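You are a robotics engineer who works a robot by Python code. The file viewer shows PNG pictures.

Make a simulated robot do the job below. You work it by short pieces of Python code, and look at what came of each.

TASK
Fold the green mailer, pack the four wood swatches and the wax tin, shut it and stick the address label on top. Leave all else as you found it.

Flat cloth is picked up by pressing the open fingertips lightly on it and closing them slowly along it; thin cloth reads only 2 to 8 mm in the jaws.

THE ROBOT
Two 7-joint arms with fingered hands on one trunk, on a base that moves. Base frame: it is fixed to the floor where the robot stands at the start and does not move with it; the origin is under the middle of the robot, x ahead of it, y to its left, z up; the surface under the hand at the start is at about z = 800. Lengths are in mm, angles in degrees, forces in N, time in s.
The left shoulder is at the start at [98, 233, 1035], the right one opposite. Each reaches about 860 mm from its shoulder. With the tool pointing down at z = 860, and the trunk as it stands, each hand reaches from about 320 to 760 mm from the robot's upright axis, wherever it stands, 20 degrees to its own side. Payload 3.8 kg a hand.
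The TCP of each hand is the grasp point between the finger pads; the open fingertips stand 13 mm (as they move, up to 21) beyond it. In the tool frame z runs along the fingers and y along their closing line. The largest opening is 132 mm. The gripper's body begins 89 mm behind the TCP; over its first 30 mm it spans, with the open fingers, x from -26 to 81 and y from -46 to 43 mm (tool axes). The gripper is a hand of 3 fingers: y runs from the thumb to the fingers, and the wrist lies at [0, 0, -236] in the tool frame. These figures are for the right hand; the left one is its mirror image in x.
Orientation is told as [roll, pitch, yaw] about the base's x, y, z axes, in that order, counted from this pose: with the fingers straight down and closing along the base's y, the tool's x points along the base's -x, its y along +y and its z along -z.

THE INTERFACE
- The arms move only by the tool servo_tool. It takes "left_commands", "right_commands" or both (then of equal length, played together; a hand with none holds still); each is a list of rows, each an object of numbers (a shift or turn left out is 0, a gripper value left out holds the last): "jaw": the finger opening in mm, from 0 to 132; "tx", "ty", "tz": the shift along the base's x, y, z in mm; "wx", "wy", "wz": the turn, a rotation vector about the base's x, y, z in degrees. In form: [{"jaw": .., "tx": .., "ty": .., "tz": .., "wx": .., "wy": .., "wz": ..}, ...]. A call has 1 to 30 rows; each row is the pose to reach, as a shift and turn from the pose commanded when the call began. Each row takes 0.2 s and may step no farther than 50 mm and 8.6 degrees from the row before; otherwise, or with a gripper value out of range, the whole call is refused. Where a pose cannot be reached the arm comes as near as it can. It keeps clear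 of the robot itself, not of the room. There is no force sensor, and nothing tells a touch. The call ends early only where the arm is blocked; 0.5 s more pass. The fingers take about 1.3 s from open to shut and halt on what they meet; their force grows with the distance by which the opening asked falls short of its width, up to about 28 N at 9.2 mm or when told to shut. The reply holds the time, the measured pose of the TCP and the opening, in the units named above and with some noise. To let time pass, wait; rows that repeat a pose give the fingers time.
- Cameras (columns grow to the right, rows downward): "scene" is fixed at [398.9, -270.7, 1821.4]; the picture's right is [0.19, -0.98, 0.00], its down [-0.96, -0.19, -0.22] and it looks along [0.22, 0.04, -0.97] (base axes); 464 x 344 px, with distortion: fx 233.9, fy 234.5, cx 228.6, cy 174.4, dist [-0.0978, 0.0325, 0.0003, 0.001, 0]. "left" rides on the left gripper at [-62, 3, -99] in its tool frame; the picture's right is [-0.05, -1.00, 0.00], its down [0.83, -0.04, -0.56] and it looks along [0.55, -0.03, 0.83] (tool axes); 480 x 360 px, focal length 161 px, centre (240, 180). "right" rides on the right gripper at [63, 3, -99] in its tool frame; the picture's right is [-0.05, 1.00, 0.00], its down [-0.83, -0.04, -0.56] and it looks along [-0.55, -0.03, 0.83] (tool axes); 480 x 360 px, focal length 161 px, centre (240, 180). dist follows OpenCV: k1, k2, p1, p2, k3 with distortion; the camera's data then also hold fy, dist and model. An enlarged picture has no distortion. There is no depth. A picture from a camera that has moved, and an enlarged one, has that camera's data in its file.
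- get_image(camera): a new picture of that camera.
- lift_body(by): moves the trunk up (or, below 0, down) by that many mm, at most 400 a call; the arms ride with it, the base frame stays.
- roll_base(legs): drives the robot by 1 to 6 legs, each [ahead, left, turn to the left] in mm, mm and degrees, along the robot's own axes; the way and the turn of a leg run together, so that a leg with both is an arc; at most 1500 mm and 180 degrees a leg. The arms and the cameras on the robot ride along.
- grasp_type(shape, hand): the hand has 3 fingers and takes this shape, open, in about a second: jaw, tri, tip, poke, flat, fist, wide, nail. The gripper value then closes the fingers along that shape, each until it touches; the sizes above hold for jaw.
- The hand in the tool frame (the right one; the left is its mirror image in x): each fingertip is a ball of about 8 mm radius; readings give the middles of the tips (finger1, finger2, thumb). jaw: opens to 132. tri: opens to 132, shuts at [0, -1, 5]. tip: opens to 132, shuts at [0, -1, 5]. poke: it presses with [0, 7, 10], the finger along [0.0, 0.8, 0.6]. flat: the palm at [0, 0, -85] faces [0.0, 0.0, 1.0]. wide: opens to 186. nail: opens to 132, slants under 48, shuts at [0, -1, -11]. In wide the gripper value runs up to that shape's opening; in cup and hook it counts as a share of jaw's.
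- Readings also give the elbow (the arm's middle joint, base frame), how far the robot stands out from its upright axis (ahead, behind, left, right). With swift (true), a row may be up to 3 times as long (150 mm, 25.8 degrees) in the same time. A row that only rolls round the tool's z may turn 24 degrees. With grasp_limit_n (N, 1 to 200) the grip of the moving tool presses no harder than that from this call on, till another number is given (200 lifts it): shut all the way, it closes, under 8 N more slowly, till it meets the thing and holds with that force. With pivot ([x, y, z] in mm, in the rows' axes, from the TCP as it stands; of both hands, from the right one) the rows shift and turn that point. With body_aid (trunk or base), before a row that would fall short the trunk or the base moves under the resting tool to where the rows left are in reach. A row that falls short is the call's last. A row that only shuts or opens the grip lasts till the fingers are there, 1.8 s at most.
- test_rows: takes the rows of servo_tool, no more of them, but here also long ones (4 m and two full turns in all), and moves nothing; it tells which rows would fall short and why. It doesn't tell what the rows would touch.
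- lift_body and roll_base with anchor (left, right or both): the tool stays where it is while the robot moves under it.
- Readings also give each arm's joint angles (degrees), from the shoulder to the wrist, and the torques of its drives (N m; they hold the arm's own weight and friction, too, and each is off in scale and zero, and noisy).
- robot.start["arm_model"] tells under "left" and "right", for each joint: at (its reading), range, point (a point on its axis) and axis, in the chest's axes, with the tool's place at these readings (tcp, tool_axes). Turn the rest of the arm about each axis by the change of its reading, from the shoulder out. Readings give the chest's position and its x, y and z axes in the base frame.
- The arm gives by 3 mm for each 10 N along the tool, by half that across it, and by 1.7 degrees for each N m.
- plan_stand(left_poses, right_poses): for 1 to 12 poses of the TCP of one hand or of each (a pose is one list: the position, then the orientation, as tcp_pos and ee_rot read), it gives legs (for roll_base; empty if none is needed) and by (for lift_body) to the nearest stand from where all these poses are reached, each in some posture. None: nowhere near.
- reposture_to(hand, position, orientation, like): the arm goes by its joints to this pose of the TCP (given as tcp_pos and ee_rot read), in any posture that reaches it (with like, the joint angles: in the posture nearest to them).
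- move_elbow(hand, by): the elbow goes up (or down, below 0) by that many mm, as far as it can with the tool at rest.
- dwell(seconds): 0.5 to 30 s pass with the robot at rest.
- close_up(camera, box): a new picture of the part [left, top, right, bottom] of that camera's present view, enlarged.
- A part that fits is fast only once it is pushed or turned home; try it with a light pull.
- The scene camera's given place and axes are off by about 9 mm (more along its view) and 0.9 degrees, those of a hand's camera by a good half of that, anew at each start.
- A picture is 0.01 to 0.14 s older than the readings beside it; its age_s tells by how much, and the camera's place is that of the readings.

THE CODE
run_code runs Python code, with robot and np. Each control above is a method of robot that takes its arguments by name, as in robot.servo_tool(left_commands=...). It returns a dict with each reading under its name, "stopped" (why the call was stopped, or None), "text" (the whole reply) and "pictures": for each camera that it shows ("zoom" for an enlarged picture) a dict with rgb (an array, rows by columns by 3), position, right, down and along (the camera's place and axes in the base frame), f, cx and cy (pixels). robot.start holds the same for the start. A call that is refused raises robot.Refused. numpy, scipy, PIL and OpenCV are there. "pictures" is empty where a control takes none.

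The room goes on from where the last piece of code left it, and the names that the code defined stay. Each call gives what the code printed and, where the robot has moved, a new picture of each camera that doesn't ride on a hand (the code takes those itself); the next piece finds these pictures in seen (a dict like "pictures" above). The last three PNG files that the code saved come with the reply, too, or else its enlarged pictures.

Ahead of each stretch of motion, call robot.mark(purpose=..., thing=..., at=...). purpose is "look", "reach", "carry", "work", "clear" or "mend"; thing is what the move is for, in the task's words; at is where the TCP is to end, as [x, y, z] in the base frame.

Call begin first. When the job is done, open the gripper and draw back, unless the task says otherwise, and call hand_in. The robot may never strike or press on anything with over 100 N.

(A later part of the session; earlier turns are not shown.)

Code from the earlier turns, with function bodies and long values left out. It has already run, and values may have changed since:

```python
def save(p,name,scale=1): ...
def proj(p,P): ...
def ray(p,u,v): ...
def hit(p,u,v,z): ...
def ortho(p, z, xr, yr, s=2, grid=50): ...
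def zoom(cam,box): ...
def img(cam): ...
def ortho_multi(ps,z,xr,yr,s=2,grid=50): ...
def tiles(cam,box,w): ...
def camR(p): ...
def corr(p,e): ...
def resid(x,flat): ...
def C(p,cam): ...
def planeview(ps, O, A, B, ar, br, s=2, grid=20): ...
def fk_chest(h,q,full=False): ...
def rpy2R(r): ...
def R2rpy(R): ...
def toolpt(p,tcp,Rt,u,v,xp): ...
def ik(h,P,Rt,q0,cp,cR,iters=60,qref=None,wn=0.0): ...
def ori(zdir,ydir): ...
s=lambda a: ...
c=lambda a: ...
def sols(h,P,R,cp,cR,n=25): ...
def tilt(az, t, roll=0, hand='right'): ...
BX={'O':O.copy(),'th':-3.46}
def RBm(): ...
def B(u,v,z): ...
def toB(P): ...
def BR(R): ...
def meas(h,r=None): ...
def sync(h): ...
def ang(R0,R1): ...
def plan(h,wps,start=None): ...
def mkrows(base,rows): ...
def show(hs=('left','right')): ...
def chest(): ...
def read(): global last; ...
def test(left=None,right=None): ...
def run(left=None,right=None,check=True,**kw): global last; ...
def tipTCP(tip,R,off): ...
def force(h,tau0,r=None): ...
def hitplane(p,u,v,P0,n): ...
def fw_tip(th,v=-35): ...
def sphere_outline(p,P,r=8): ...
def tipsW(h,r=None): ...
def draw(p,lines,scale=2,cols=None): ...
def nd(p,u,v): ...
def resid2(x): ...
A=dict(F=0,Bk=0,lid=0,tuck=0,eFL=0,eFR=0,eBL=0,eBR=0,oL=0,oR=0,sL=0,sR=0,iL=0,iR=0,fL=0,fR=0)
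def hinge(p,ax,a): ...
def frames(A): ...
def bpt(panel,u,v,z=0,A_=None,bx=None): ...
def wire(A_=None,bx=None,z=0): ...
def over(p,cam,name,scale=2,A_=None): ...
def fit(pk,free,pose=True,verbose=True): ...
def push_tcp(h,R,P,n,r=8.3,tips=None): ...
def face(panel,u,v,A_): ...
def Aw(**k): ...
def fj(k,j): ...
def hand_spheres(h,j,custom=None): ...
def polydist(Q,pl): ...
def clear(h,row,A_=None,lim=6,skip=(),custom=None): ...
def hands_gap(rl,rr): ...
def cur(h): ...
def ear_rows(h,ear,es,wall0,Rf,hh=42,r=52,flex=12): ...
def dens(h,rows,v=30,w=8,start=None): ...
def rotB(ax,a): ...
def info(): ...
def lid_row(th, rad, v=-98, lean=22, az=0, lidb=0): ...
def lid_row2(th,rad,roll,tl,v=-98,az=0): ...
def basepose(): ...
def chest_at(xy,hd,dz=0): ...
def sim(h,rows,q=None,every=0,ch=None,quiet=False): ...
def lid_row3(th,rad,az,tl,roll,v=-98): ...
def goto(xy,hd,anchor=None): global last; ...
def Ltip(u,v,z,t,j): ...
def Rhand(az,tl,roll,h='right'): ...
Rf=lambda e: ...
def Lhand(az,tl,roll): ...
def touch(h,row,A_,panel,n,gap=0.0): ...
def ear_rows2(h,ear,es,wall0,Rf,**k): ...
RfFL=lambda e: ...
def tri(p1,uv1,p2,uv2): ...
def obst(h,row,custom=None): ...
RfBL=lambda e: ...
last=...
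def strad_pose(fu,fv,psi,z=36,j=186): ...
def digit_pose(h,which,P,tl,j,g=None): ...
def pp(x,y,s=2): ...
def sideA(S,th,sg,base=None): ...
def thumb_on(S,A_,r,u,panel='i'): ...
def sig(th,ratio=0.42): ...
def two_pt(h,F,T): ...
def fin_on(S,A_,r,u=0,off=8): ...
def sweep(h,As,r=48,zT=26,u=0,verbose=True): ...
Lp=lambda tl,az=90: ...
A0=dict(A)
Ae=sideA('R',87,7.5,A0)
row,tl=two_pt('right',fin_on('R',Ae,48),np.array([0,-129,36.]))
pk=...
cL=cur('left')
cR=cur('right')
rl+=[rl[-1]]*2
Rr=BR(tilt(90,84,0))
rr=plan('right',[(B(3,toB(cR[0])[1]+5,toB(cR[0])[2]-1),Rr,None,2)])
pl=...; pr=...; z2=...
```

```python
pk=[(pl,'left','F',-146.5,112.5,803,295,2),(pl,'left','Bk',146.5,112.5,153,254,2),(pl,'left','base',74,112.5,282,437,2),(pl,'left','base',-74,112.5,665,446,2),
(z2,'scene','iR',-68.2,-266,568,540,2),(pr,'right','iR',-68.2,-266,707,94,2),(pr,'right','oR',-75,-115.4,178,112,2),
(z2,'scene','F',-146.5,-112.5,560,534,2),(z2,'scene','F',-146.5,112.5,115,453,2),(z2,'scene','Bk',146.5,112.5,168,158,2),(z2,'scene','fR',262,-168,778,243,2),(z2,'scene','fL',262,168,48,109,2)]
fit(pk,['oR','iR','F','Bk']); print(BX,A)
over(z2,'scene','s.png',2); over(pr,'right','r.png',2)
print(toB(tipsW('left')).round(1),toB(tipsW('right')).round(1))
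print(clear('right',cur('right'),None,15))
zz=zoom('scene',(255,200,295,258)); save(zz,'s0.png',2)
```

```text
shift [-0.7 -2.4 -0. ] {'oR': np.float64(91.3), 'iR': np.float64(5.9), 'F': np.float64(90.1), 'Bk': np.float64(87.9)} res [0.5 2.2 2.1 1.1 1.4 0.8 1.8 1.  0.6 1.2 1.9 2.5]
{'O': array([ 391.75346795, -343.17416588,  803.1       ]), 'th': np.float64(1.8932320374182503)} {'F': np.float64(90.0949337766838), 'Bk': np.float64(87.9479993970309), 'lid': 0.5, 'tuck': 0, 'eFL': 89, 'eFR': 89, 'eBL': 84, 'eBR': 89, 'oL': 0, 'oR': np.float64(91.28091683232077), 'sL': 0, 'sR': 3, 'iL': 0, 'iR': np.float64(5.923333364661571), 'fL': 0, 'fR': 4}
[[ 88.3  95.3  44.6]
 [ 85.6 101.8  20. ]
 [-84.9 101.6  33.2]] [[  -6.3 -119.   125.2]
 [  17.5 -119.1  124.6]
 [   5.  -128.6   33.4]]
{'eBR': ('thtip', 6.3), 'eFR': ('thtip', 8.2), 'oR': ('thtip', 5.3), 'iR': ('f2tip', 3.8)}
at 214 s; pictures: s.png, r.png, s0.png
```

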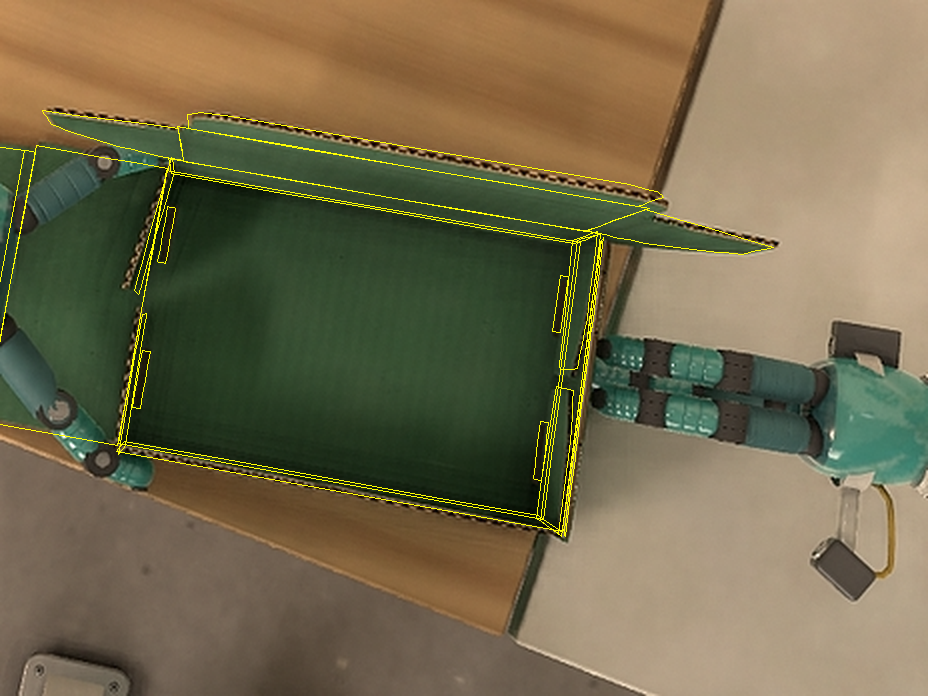

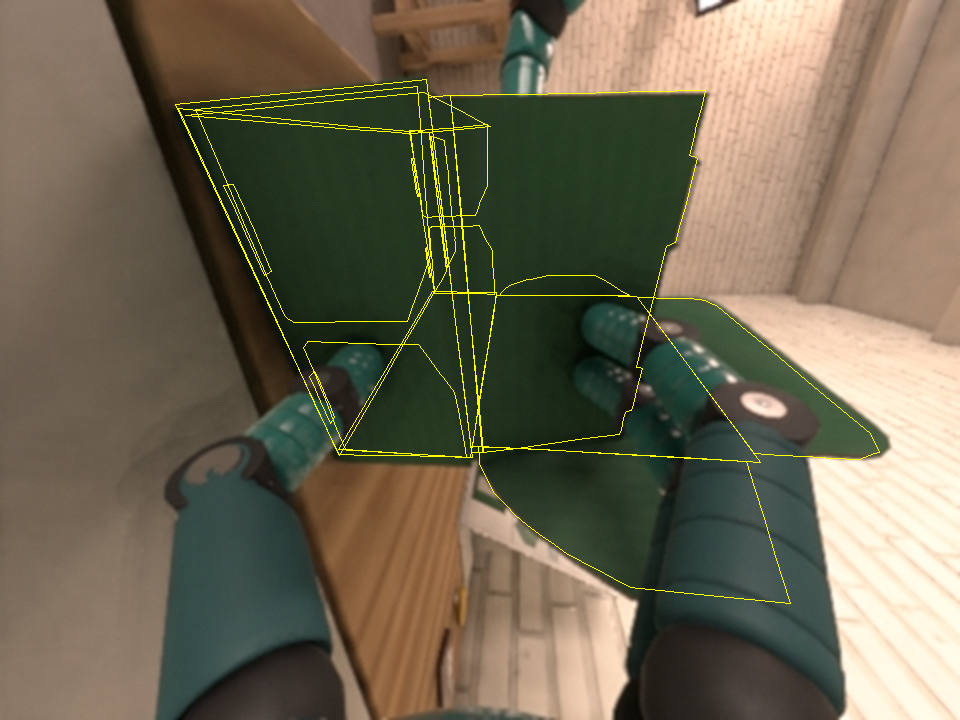

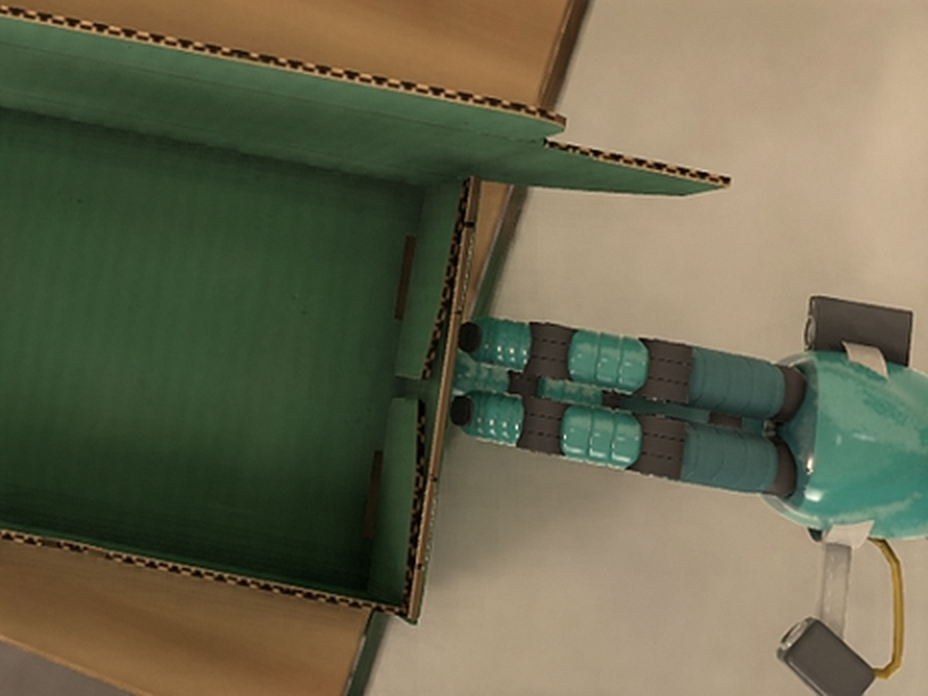

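```python
def roll_rows(h,des,r=48,u=0,zT=27,gaps=None,offs=None):
    S='R' if h=='right' else 'L'; g=-1 if S=='R' else 1; out=[]
    for de in des:
        A_=sideA(S,90,de/2); gap=np.interp(de,[0,70,100,180],[3,2.5,0,0]); off=np.interp(de,[0,60,110,180],[10.5,10,8,8]); z_=np.interp(de,[0,70],[33,zT])
        row,tl=two_pt(h,fin_on(S,A_,r,u,off),np.array([u,g*(124.8+gap),z_])); out.append(row)
        print(de,toB(row[0]).round(0),'tilt',round(tl),'jaw',round(row[2]),clear(h,row,A_,2))
    return out
rr=roll_rows('right',(18,28,38,48,59,70),u=2)
robot.mark(purpose='work',thing='green mailer: roll the right inner wall over',at=[float(x) for x in rr[-1][0]])
if run(right=dens('right',rr,v=12,w=7)):
    A.update(sideA('R',90,35))
    z2=zoom('scene',(200,185,315,270)); over(z2,'scene','s.png',2); pr=img('right'); over(pr,'right','r.png',2); pl=img('left'); over(pl,'left','l.png',2); show(['left'])
```

```text
18 [   2. -123.   81.] tilt 81 jaw 81 {}
28 [   2. -119.   80.] tilt 76 jaw 82 {}
38 [   2. -114.   78.] tilt 71 jaw 83 {}
48 [   2. -110.   76.] tilt 65 jaw 82 {}
59 [   2. -106.   73.] tilt 60 jaw 81 {}
70 [   2. -102.   68.] tilt 55 jaw 79 {'iR': ('f1tip', 1.6)}
right box [   1.9 -103.3   69. ] err [-0.1 -1.3  0.5] ang 0.1 gap 71.5 q [ 54.  62. -36. 102. 115. -63. -64.] tips [[11.6, 43.3, 5.2], [-12.3, 45.3, 4.4], [-0.4, -44.7, 3.8]]
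left box [ 2.9 97.4 32.4] err [ 0.6  1.  -1.6] ang 0.2 gap 158.1 q [ 34.  54. -30. 101. 128. -48.   6.] tips [[-11.8, 87.2, -2.3], [12.0, 86.3, -1.9], [0.1, -88.8, -5.2]]
at 216 s; pictures: scene, s.png, r.png, l.png
```

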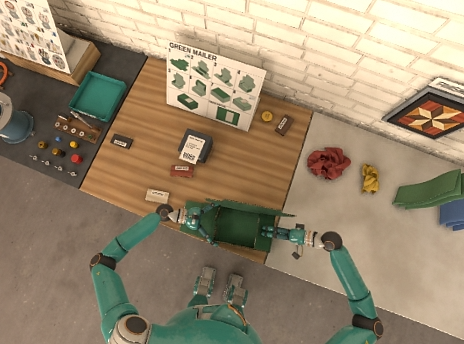

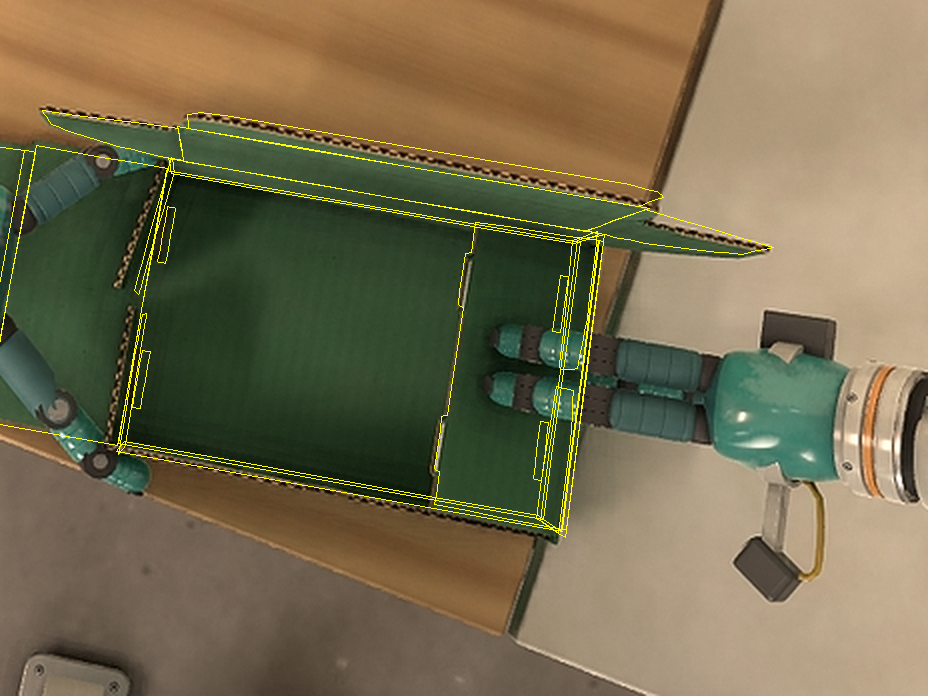

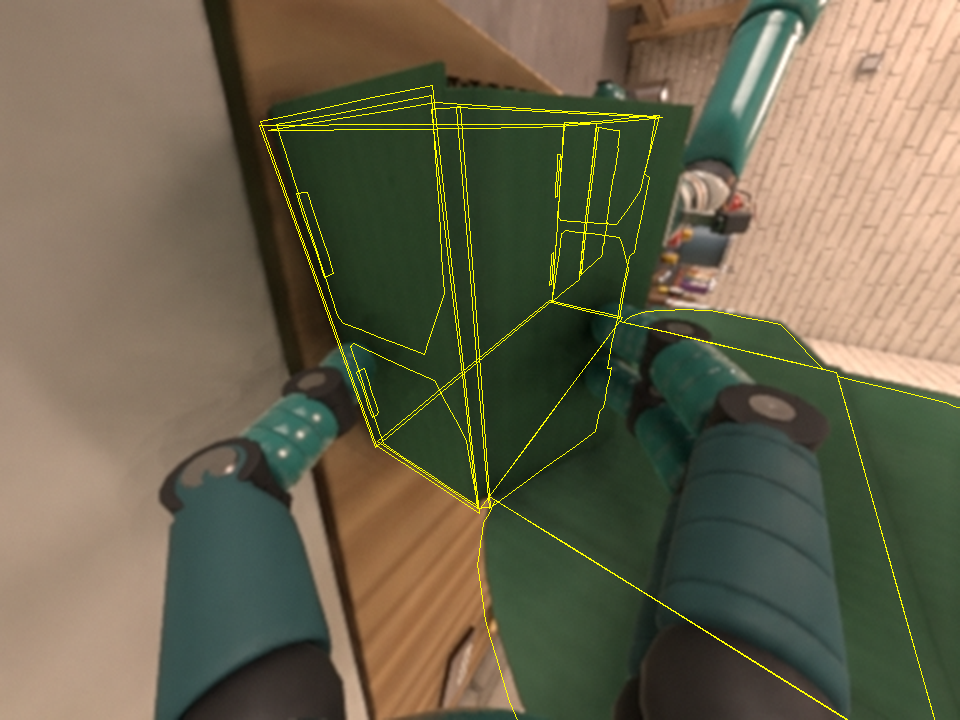

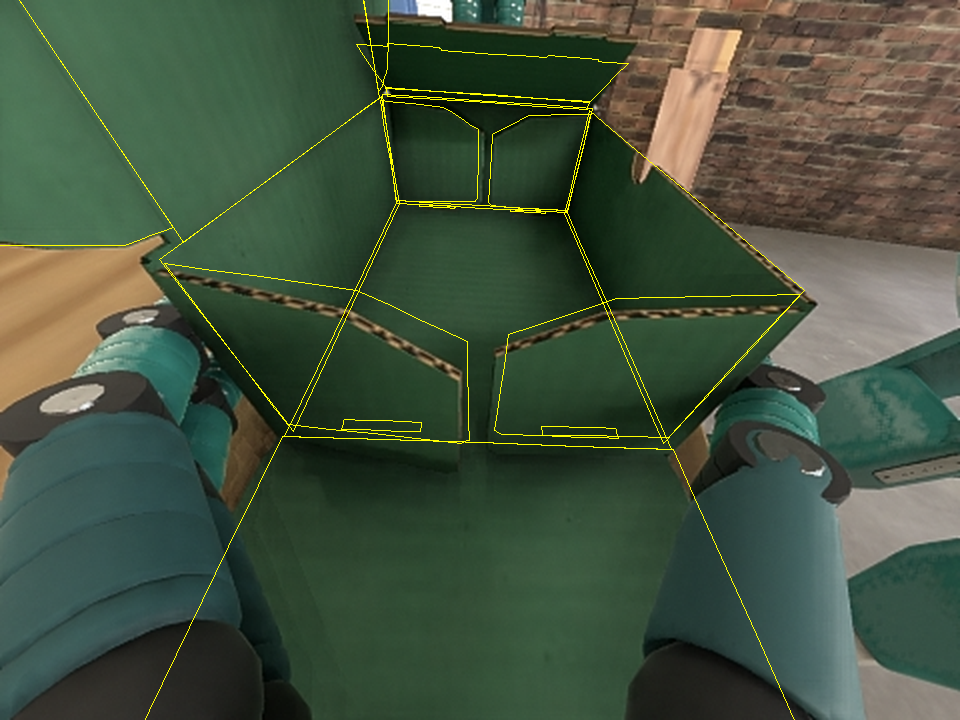

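```python
A.update(sR=30,iR=30)
pk=[(pl,'left','F',-146.5,112.5,811,303,2),(pl,'left','Bk',146.5,112.5,146,261,2),(pl,'left','iR',68.2,-266,357,17,2),(pl,'left','iR',-68.2,-266,634,42,2),
(z2,'scene','iR',-68.2,-266,433,505,2),(z2,'scene','iR',68.2,-266,475,228,2),(pr,'right','iR',-68.2,-266,692,107,2),(pr,'right','oR',-75,-115.4,273,107,2),(pr,'right','oR',-75,-189,443,65,2),
(z2,'scene','F',-146.5,-112.5,551,538,2),(z2,'scene','F',-146.5,112.5,111,447,2),(z2,'scene','fR',262,-168,772,250,2),(z2,'scene','fL',262,168,42,108,2)]
fit(pk,['oR','iR','F','Bk']); print(BX,A)
over(z2,'scene','s.png',2); over(pr,'right','r.png',2); over(pl,'left','l.png',2)
print(toB(tipsW('left')).round(1),toB(tipsW('right')).round(1))
print(clear('right',cur('right'),None,15))
```

```text
shift [-1.   2.8 -1. ] {'oR': np.float64(91.4), 'iR': np.float64(32.5), 'F': np.float64(91.0), 'Bk': np.float64(88.1)} res [0.7 0.3 1.  2.4 1.8 2.1 0.4 2.5 0.7 1.6 1.3 1.8 1.9]
{'O': array([ 390.71797241, -340.4208201 ,  803.1       ]), 'th': np.float64(0.9429328729337764)} {'F': np.float64(91.0095632611429), 'Bk': np.float64(88.09027259609238), 'lid': 0.5, 'tuck': 0, 'eFL': 89, 'eFR': 89, 'eBL': 84, 'eBR': 89, 'oL': 0, 'oR': np.float64(91.39587751171105), 'sL': 0, 'sR': 30, 'iL': 0, 'iR': np.float64(32.47096131593565), 'fL': 0, 'fR': 4}
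[[ 89.4  95.9  44.5]
 [ 88.5 100.8  21.2]
 [-86.6  98.2  33.4]] [[  -7.5  -76.9  101.2]
 [  16.4  -76.   103.3]
 [   5.4 -128.9   30.4]]
{'eBR': ('thtip', 6.9), 'eFR': ('thtip', 9.3), 'oR': ('thtip', 5.9), 'iR': ('f2tip', -2.0)}
at 216 s; pictures: s.png, r.png, l.png
```

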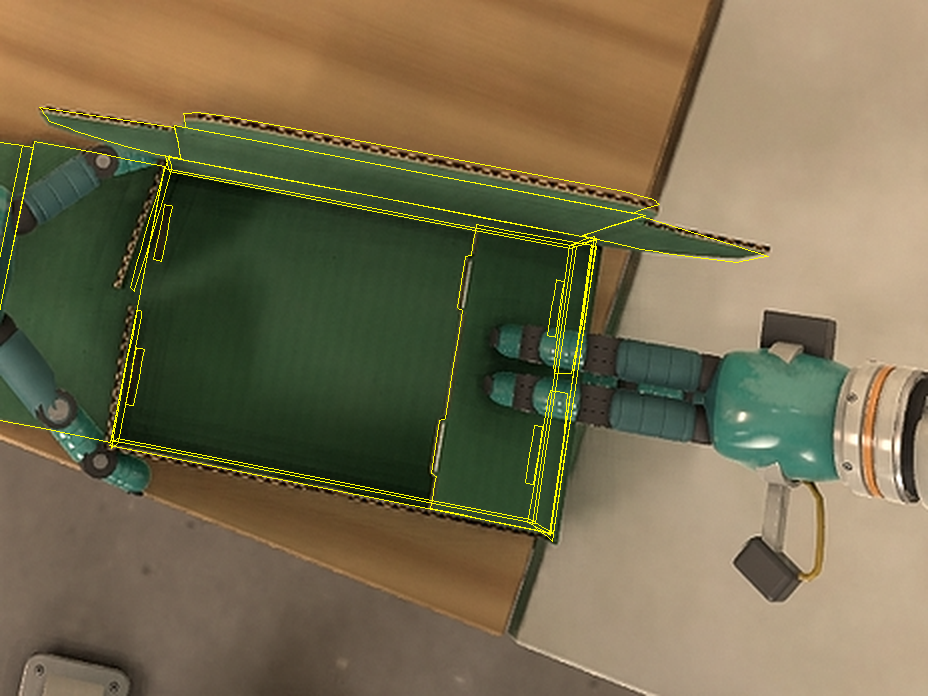

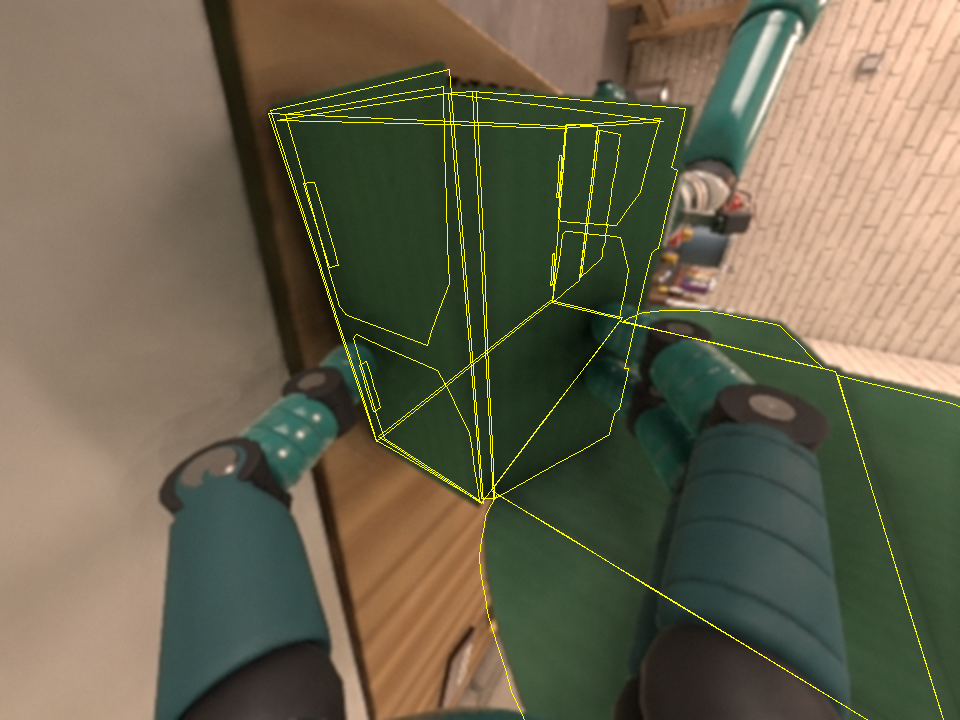

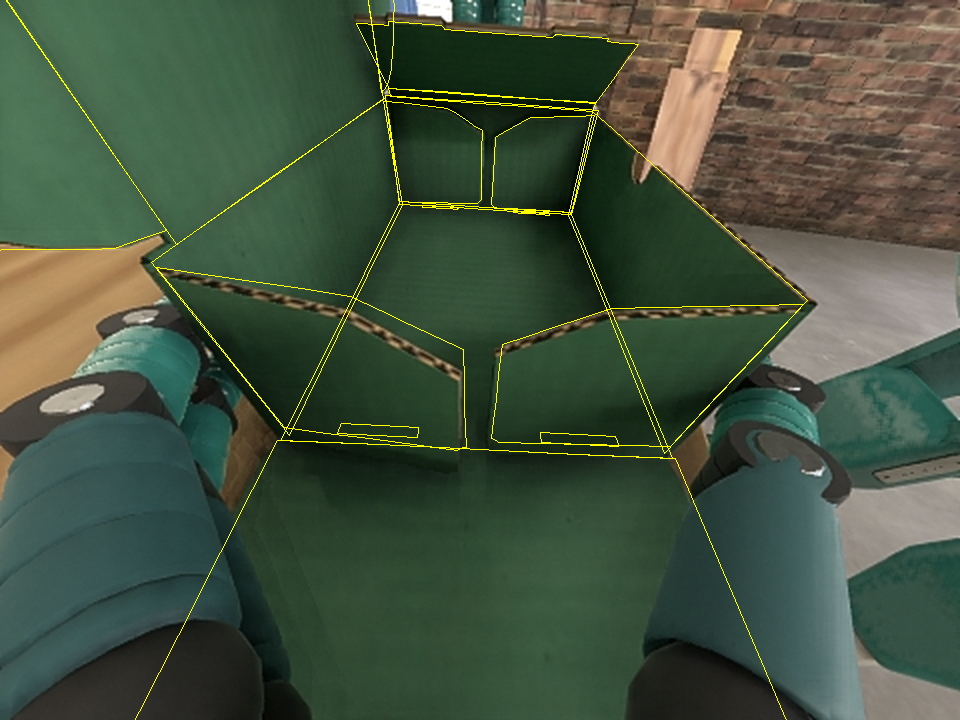

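```python
A.update(F=89,Bk=86.5)
rr=roll_rows('right',(76,86,96,106,116,126,136,146,156),r=46,u=2,zT=28)
rr=dens('right',rr,v=12,w=7); rl=[(cur('left')[0],cur('left')[1],166.5)]
robot.mark(purpose='work',thing='green mailer: roll the right inner wall over',at=[float(x) for x in rr[-1][0]])
if run(left=rl,right=rr):
    A.update(sideA('R',90,78))
    z2=zoom('scene',(200,185,315,270)); over(z2,'scene','s.png',2); pr=img('right'); over(pr,'right','r.png',2); pl=img('left'); over(pl,'left','l.png',2)
```

```text
76 [   2. -101.   66.] tilt 52 jaw 74 {'oR': ('thtip', 2.0), 'iR': ('f1tip', 1.4)}
86 [  2. -99.  62.] tilt 47 jaw 70 {'oR': ('thtip', 1.2), 'iR': ('f1tip', 1.0)}
96 [  2. -97.  58.] tilt 42 jaw 64 {'oR': ('thtip', 0.3), 'iR': ('f1tip', 0.6)}
106 [  2. -96.  54.] tilt 37 jaw 59 {'oR': ('thtip', -0.0), 'iR': ('f2tip', 0.2)}
116 [  2. -96.  50.] tilt 32 jaw 53 {'oR': ('thtip', -0.0), 'iR': ('f1tip', -0.0)}
126 [  2. -97.  46.] tilt 27 jaw 47 {'oR': ('thtip', -0.0), 'iR': ('f1tip', -0.0)}
136 [  2. -99.  42.] tilt 22 jaw 41 {'oR': ('thtip', -0.0), 'iR': ('f2tip', 0.0)}
146 [   2. -101.   39.] tilt 17 jaw 34 {'oR': ('thtip', -0.0), 'iR': ('f1tip', -0.0)}
156 [   2. -104.   36.] tilt 11 jaw 27 {'oR': ('thtip', -0.0), 'iR': ('f1tip', 0.0)}
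left box [ 2.2 94.8 32.5] err [ 0.6  1.1 -1.5] ang 0.2 gap 165.3 q [ 34.  54. -30. 101. 128. -48.   6.] tips [[-12.6, 90.8, -6.4], [12.0, 91.0, -6.1], [-0.4, -93.1, -6.3]]
right box [   0.9 -103.7   37.6] err [-1.1  0.1  1.6] ang 0.4 gap 36.7 q [ 79.  56. -57. 110.  82. -83. -26.] tips [[11.8, 27.1, 5.1], [-12.2, 26.5, 4.7], [0.3, -23.9, 2.9]]
at 219 s; pictures: scene, s.png, r.png, l.png
```

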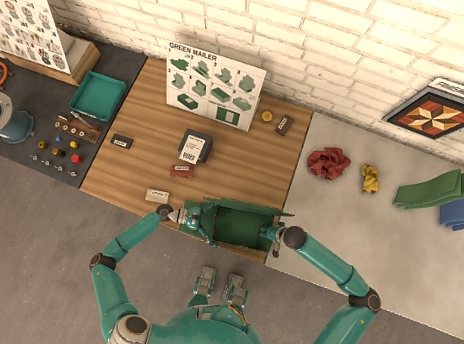

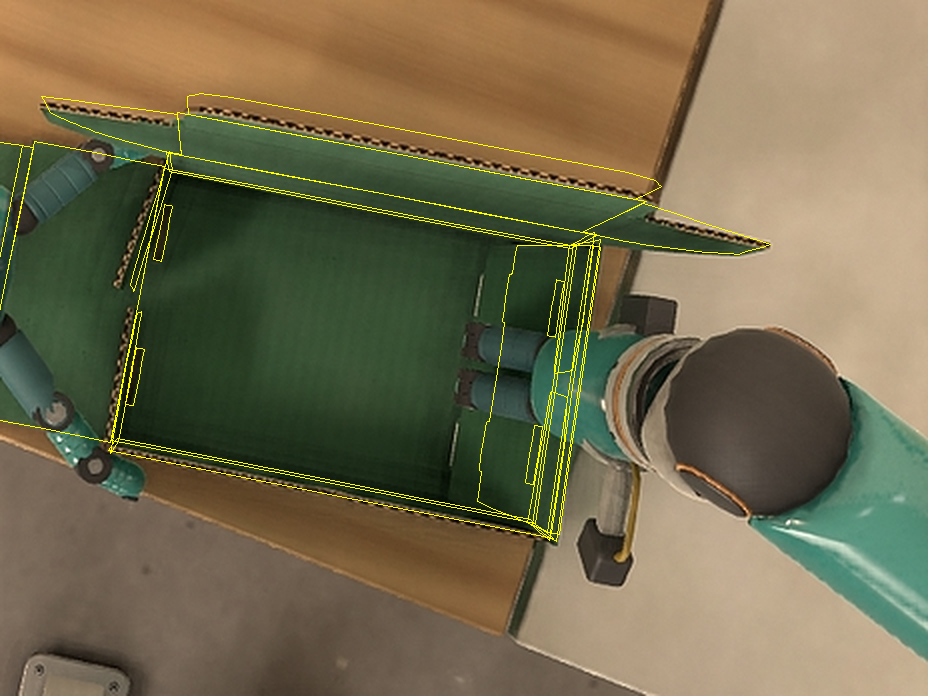

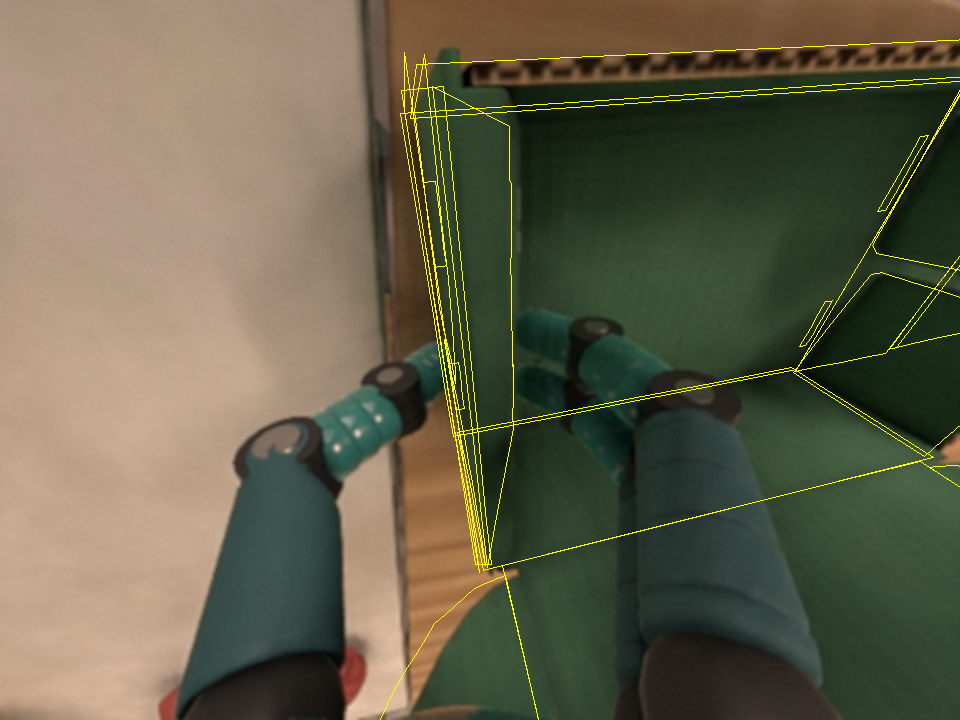

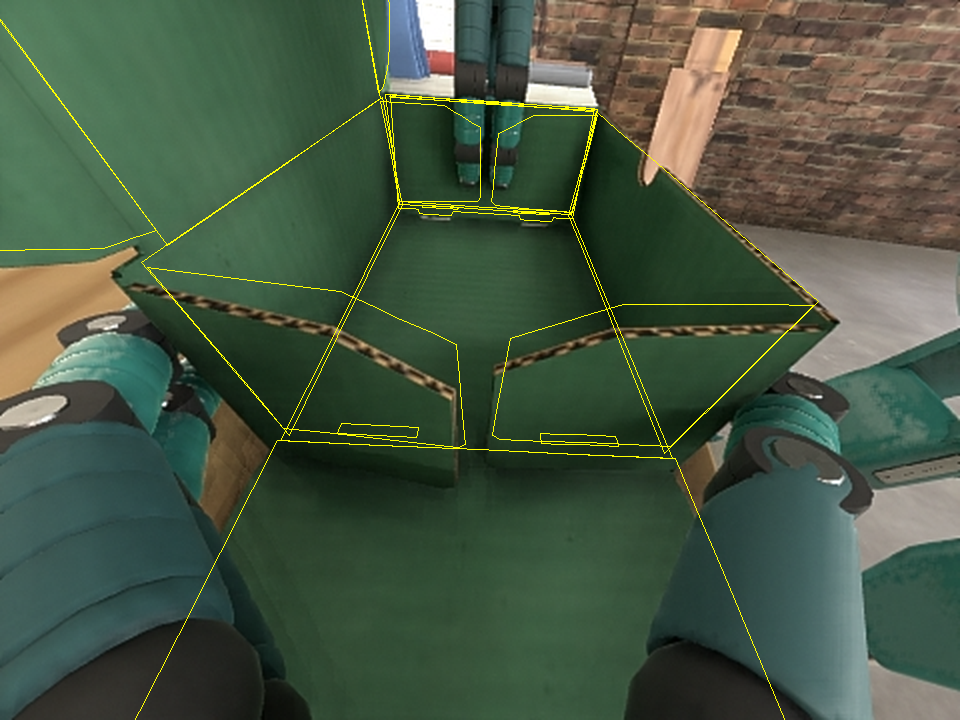

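```python
pr=img('right'); save(pr,'r.png',2)
zl=zoom('left',(180,35,310,130)); save(zl,'l.png',2)
zs=zoom('scene',(250,205,290,258)); save(zs,'s.png',2)
print(toB(tipsW('right')).round(1),last['right_joint torques'])
```

```text
[[ -10.8  -76.1   37.9]
 [  13.2  -76.9   38.3]
 [   0.5 -126.6   30. ]] [12.83, 4.55, 5.22, 1.04, 0.11, -0.22, 0.07]
at 219 s; pictures: r.png, l.png, s.png
```

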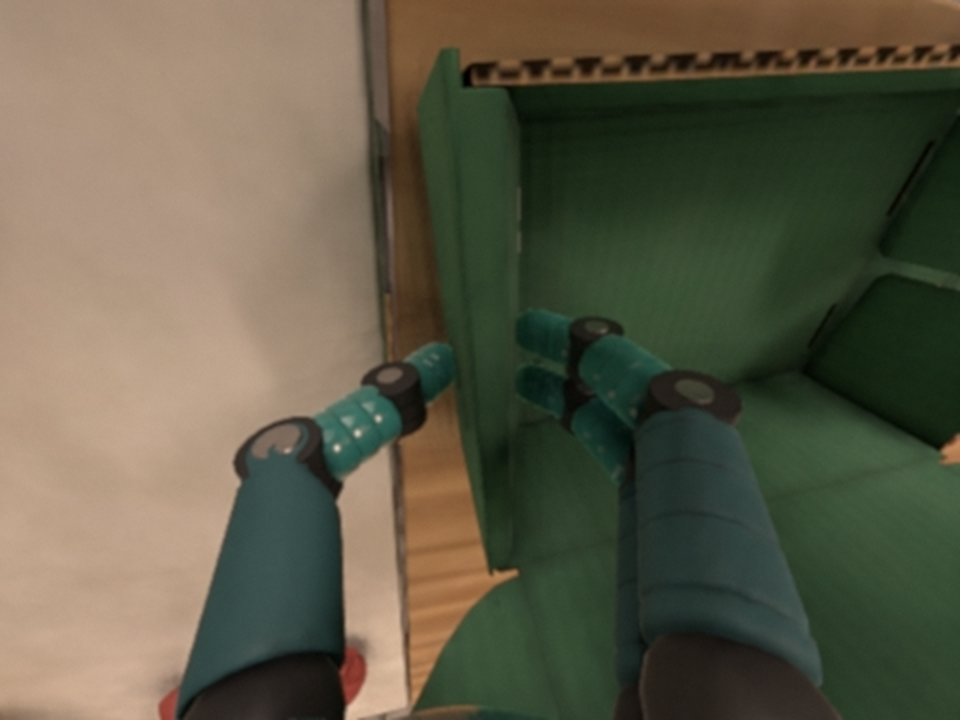

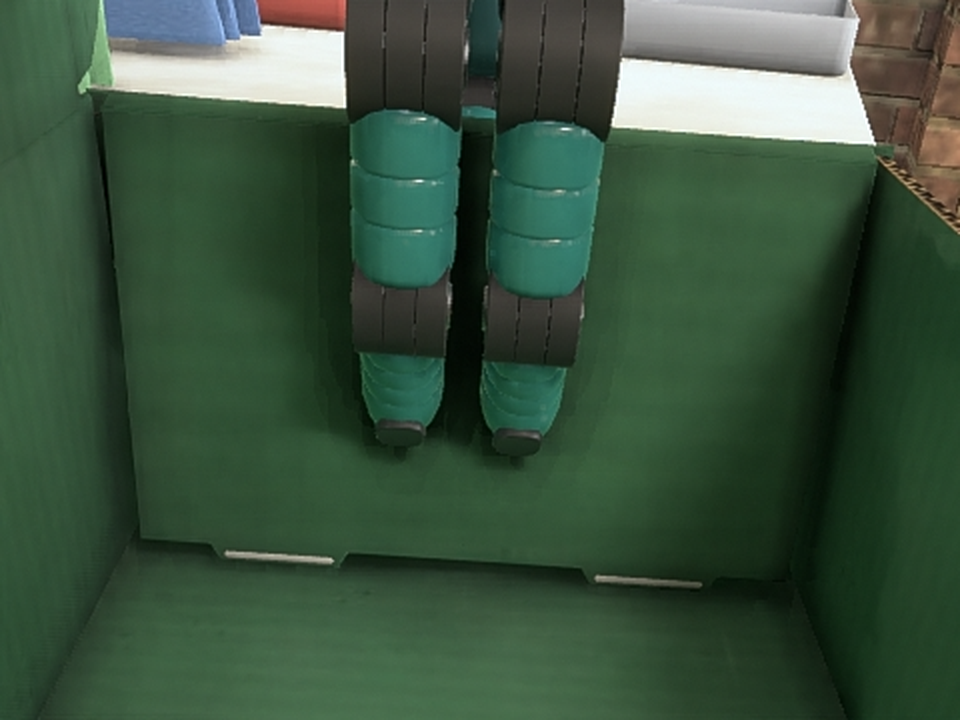

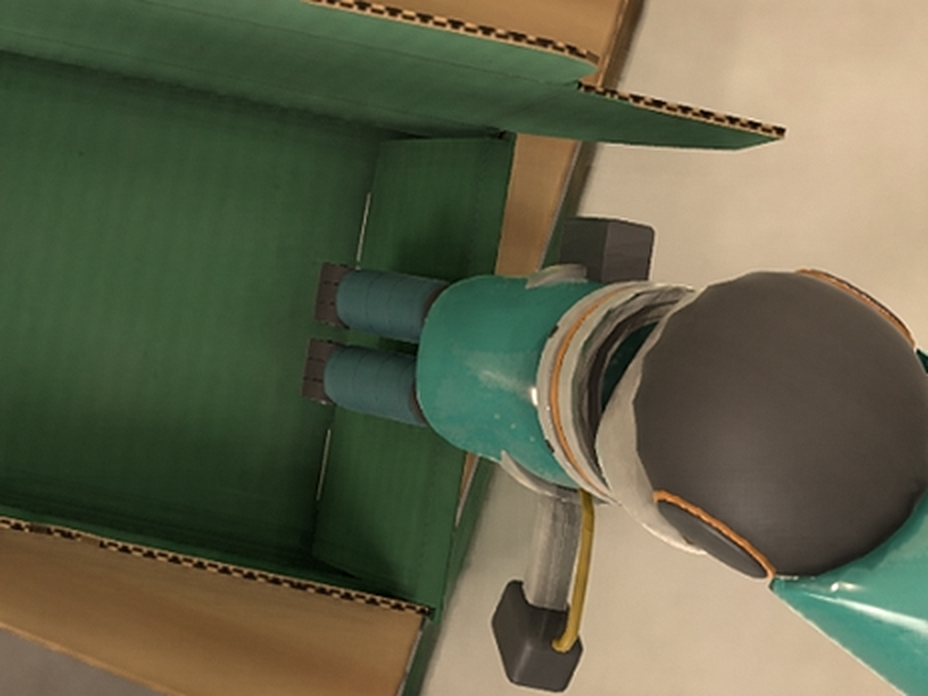

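```python
A.update(sR=75,iR=72,F=90,Bk=88)
pk=[(zl,'left','iR',68.2,-266,140,540,2),(zl,'left','iR',-68.2,-266,790,581,2),(zs,'scene','iR',-68.2,-266,313,554,2),(zs,'scene','iR',68.2,-266,380,141,2),
(zs,'scene','oR',-75,-189,435,615,2),(pr,'right','oR',-75,-189,450,50,2),(pr,'right','oR',-75,-115.4,421,110,2),(pr,'right','F',-146.5,-112.5,470,76,2),
(pl,'left','F',-146.5,112.5,836,322,2),(pl,'left','Bk',146.5,112.5,113,275,2),(z2,'scene','F',-146.5,112.5,108,449,2),(z2,'scene','fR',262,-168,771,245,2),(z2,'scene','fL',262,168,41,106,2)]
fit(pk,['oR','iR','F','Bk']); print(BX,A)
over(pr,'right','r.png',2); over(zl,'left','l.png',2)
print(toB(tipsW('right')).round(1),clear('right',meas('right')+(36.7,),None,15))
```

```text
shift [-0.5  3.6 -0.1] {'oR': np.float64(93.7), 'iR': np.float64(81.7), 'F': np.float64(90.9), 'Bk': np.float64(87.4)} res [1.1 1.2 0.7 1.9 0.3 1.  3.2 3.8 2.8 2.7 3.4 4.1 4.8]
{'O': array([ 390.19284113, -336.84923739,  803.1       ]), 'th': np.float64(0.8825004792212399)} {'F': np.float64(90.92622535511855), 'Bk': np.float64(87.39786550748605), 'lid': 0.5, 'tuck': 0, 'eFL': 89, 'eFR': 89, 'eBL': 84, 'eBR': 89, 'oL': 0, 'oR': np.float64(93.74027589685667), 'sL': 0, 'sR': 75, 'iL': 0, 'iR': np.float64(81.66248769304042), 'fL': 0, 'fR': 4}
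[[ -10.3  -79.7   37.9]
 [  13.7  -80.4   38.3]
 [   1.1 -130.1   30. ]] {'eBR': ('thtip', 10.6), 'eFR': ('thtip', 10.8), 'oR': ('thtip', 10.3), 'iR': ('f2tip', 1.1)}
at 219 s; pictures: r.png, l.png
```

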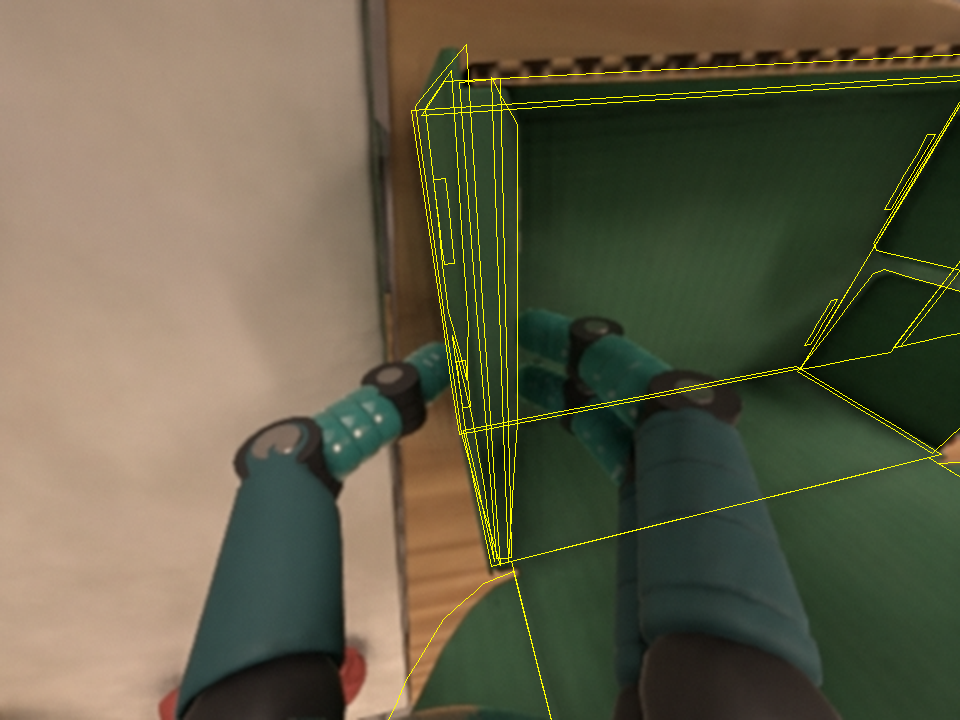

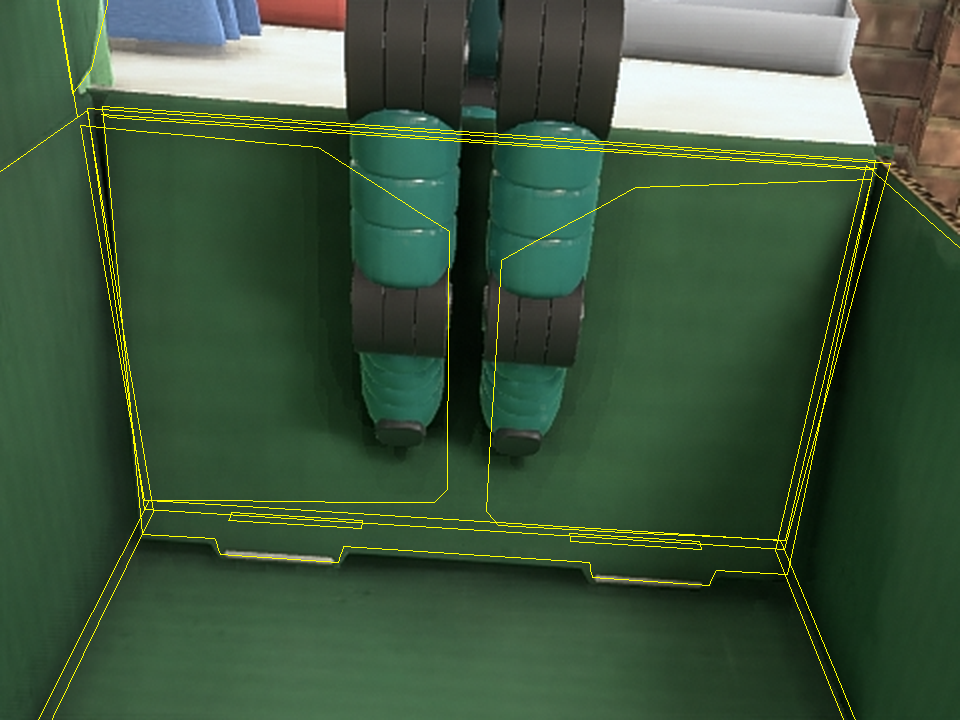

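```python
BX['O']=B(0,1.2,0); A.update(oR=90.5)
Rt=lambda tl: BR(tilt(90,tl,0))
rr=[(B(2,-105,34),Rt(7),20),(B(2,-107.5,32),Rt(4),13),(B(2,-110,31),Rt(1.5),6),(B(2,-111.5,30),Rt(0),0)]; rr+=[rr[-1]]*2
robot.mark(purpose='work',thing='green mailer: press the right inner wall out against the ears',at=[float(x) for x in rr[-1][0]])
run(right=rr,grasp_limit_n=22); print(last['text'][:1500])
pr=img('right'); save(pr,'r.png',2)
zl=zoom('left',(180,35,310,130)); save(zl,'l.png',2)
zs=zoom('scene',(250,205,290,258)); save(zs,'s.png',2)
```

```text
right box [   3.5 -108.9   34.2] err [1.5 2.6 4.2] ang 0.8 gap 22.5 q [ 85.  51. -64. 108.  79. -91. -21.] tips [[12.5, 18.0, 4.0], [-12.2, 17.6, 3.7], [0.5, -17.5, 2.7]]
time: 220.8
left_tcp_pos: [390.1, -246.5, 836.3]
left_ee_rot: [0.3, -77.3, -88.1]
left_finger_gap: 163.4
left_shape: wide
left_fingertips: [[-11.2, 89.9, -4.5], [11.8, 88.9, -4.1], [0.5, -90.8, -5.7]]
left_joint angles: [34.2, 53.6, -29.6, 101.3, 128.4, -47.9, 6.3]
left_joint torques: [7.66, 9.05, 5.61, 5.13, 0.66, 0.27, 0.05]
left_elbow: [143.5, 154.4, 927.5]
right_tcp_pos: [395.4, -444.5, 837.3]
right_ee_rot: [0.7, -0.4, 0.9]
right_finger_gap: 22.5
right_shape: jaw
right_fingertips: [[12.5, 18.0, 4.0], [-12.2, 17.6, 3.7], [0.5, -17.5, 2.7]]
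right_joint angles: [85.1, 50.8, -63.7, 107.9, 78.9, -90.9, -20.9]
right_joint torques: [10.95, 5.55, 3.63, 0.13, -0.27, -0.74, 0.07]
right_elbow: [265.9, -718.2, 1072.9]
right joints allow a turn about the tool's z of: [200.0, -150.0]
trunk travel left (down, up): [-426.0, 55.0]
robot x, y, heading: [-54.9, -306.0, -3.8]
stands out: [540.0, 280.0, 555.0, 453.0]
chest position: [-32.3, -306.2, 1129.7]
chest axes: [[0.939, -0.0616, -0.3385], [0.0653, 0.9979, -0.0003], [0.3378, -0.0218, 0.941]]
at 221 s; pictures: scene, r.png, l.png, s.png
```

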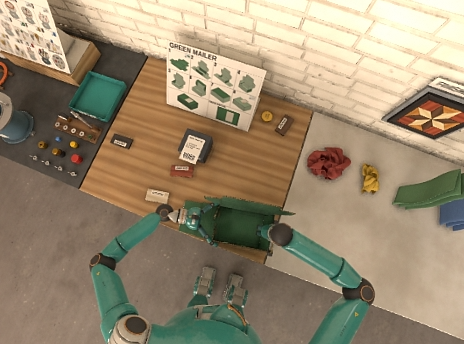

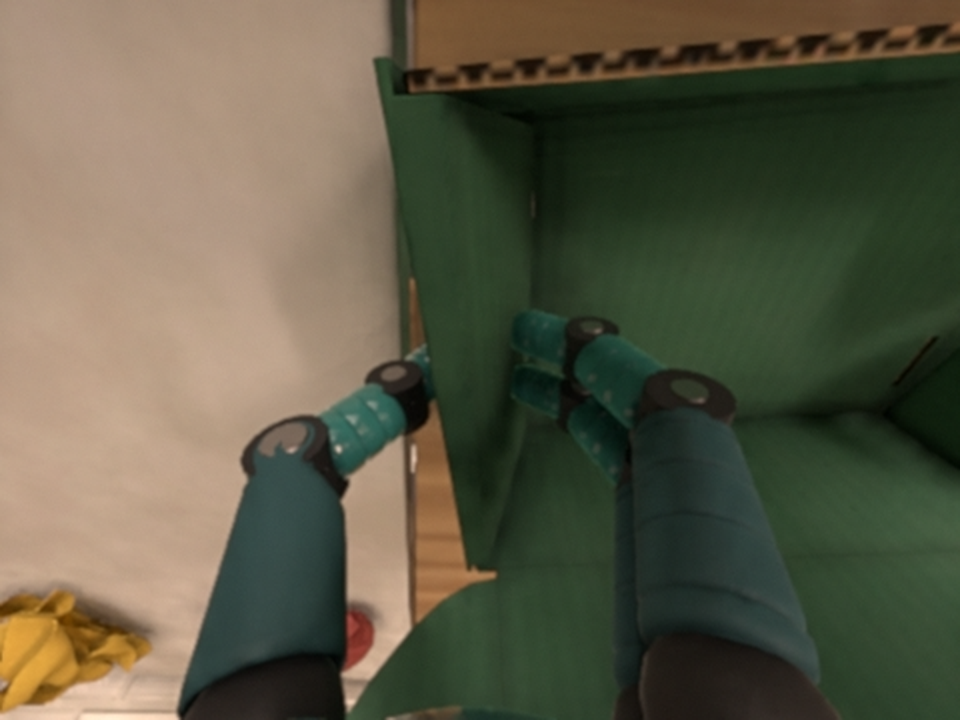

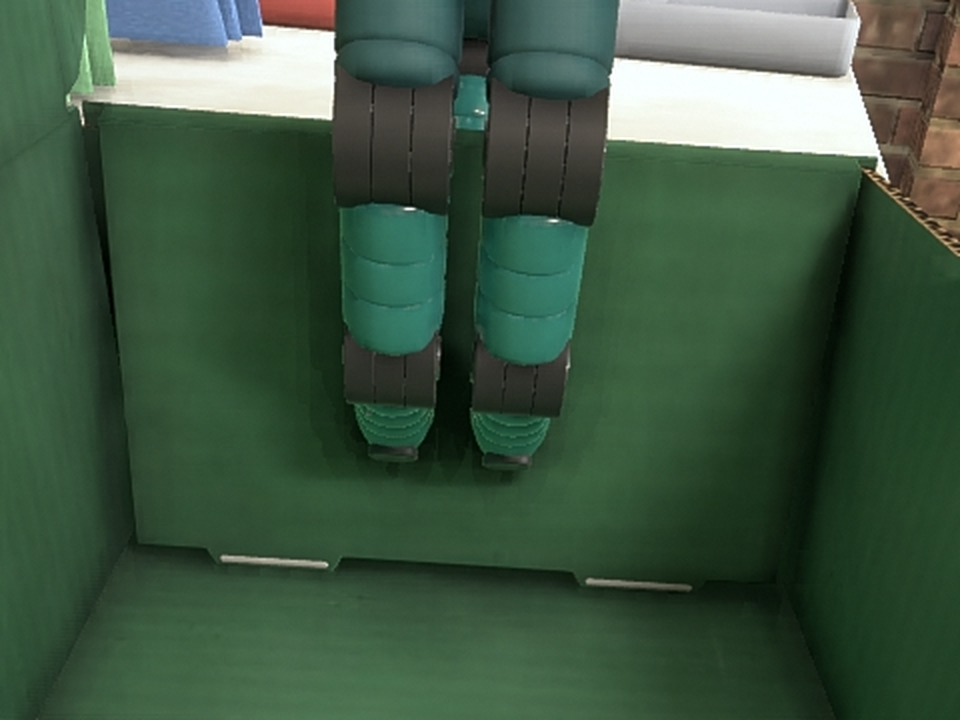

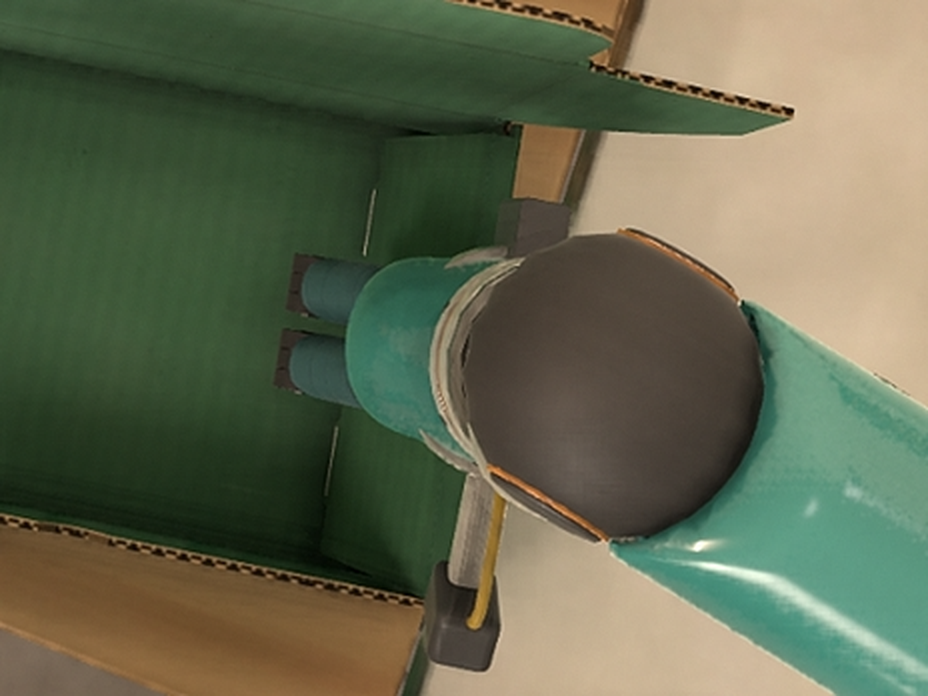

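```python
rr=[(B(2.5,-109.5,33),Rt(2),0),(B(2.5,-110,34.5),Rt(5),0),(B(2.5,-111,34.5),Rt(8),0)]; rr+=[rr[-1]]*3
robot.mark(purpose='work',thing='green mailer: press the right inner wall out against the ears',at=[float(x) for x in rr[-1][0]])
run(right=rr,grasp_limit_n=200); show(['left'])
pr=img('right'); save(pr,'r.png',2)
zl=zoom('left',(180,35,310,130)); save(zl,'l.png',2)
zs=zoom('scene',(250,205,290,258)); save(zs,'s.png',2)
```

```text
right box [   3.6 -112.2   35. ] err [ 1.1 -1.2  0.5] ang 0.2 gap 21.6 q [ 81.  55. -60. 109.  82. -85. -25.] tips [[12.5, 18.0, 4.0], [-12.2, 17.6, 3.7], [-0.1, -14.3, 1.7]]
left box [ 1.7 88.7 33.4] err [-0.3 -0.2 -0.6] ang 0.2 gap 162.6 q [ 34.  54. -30. 101. 128. -48.   6.] tips [[-11.2, 89.9, -4.5], [11.8, 88.9, -4.1], [0.3, -89.7, -6.3]]
at 222 s; pictures: scene, r.png, l.png, s.png
```

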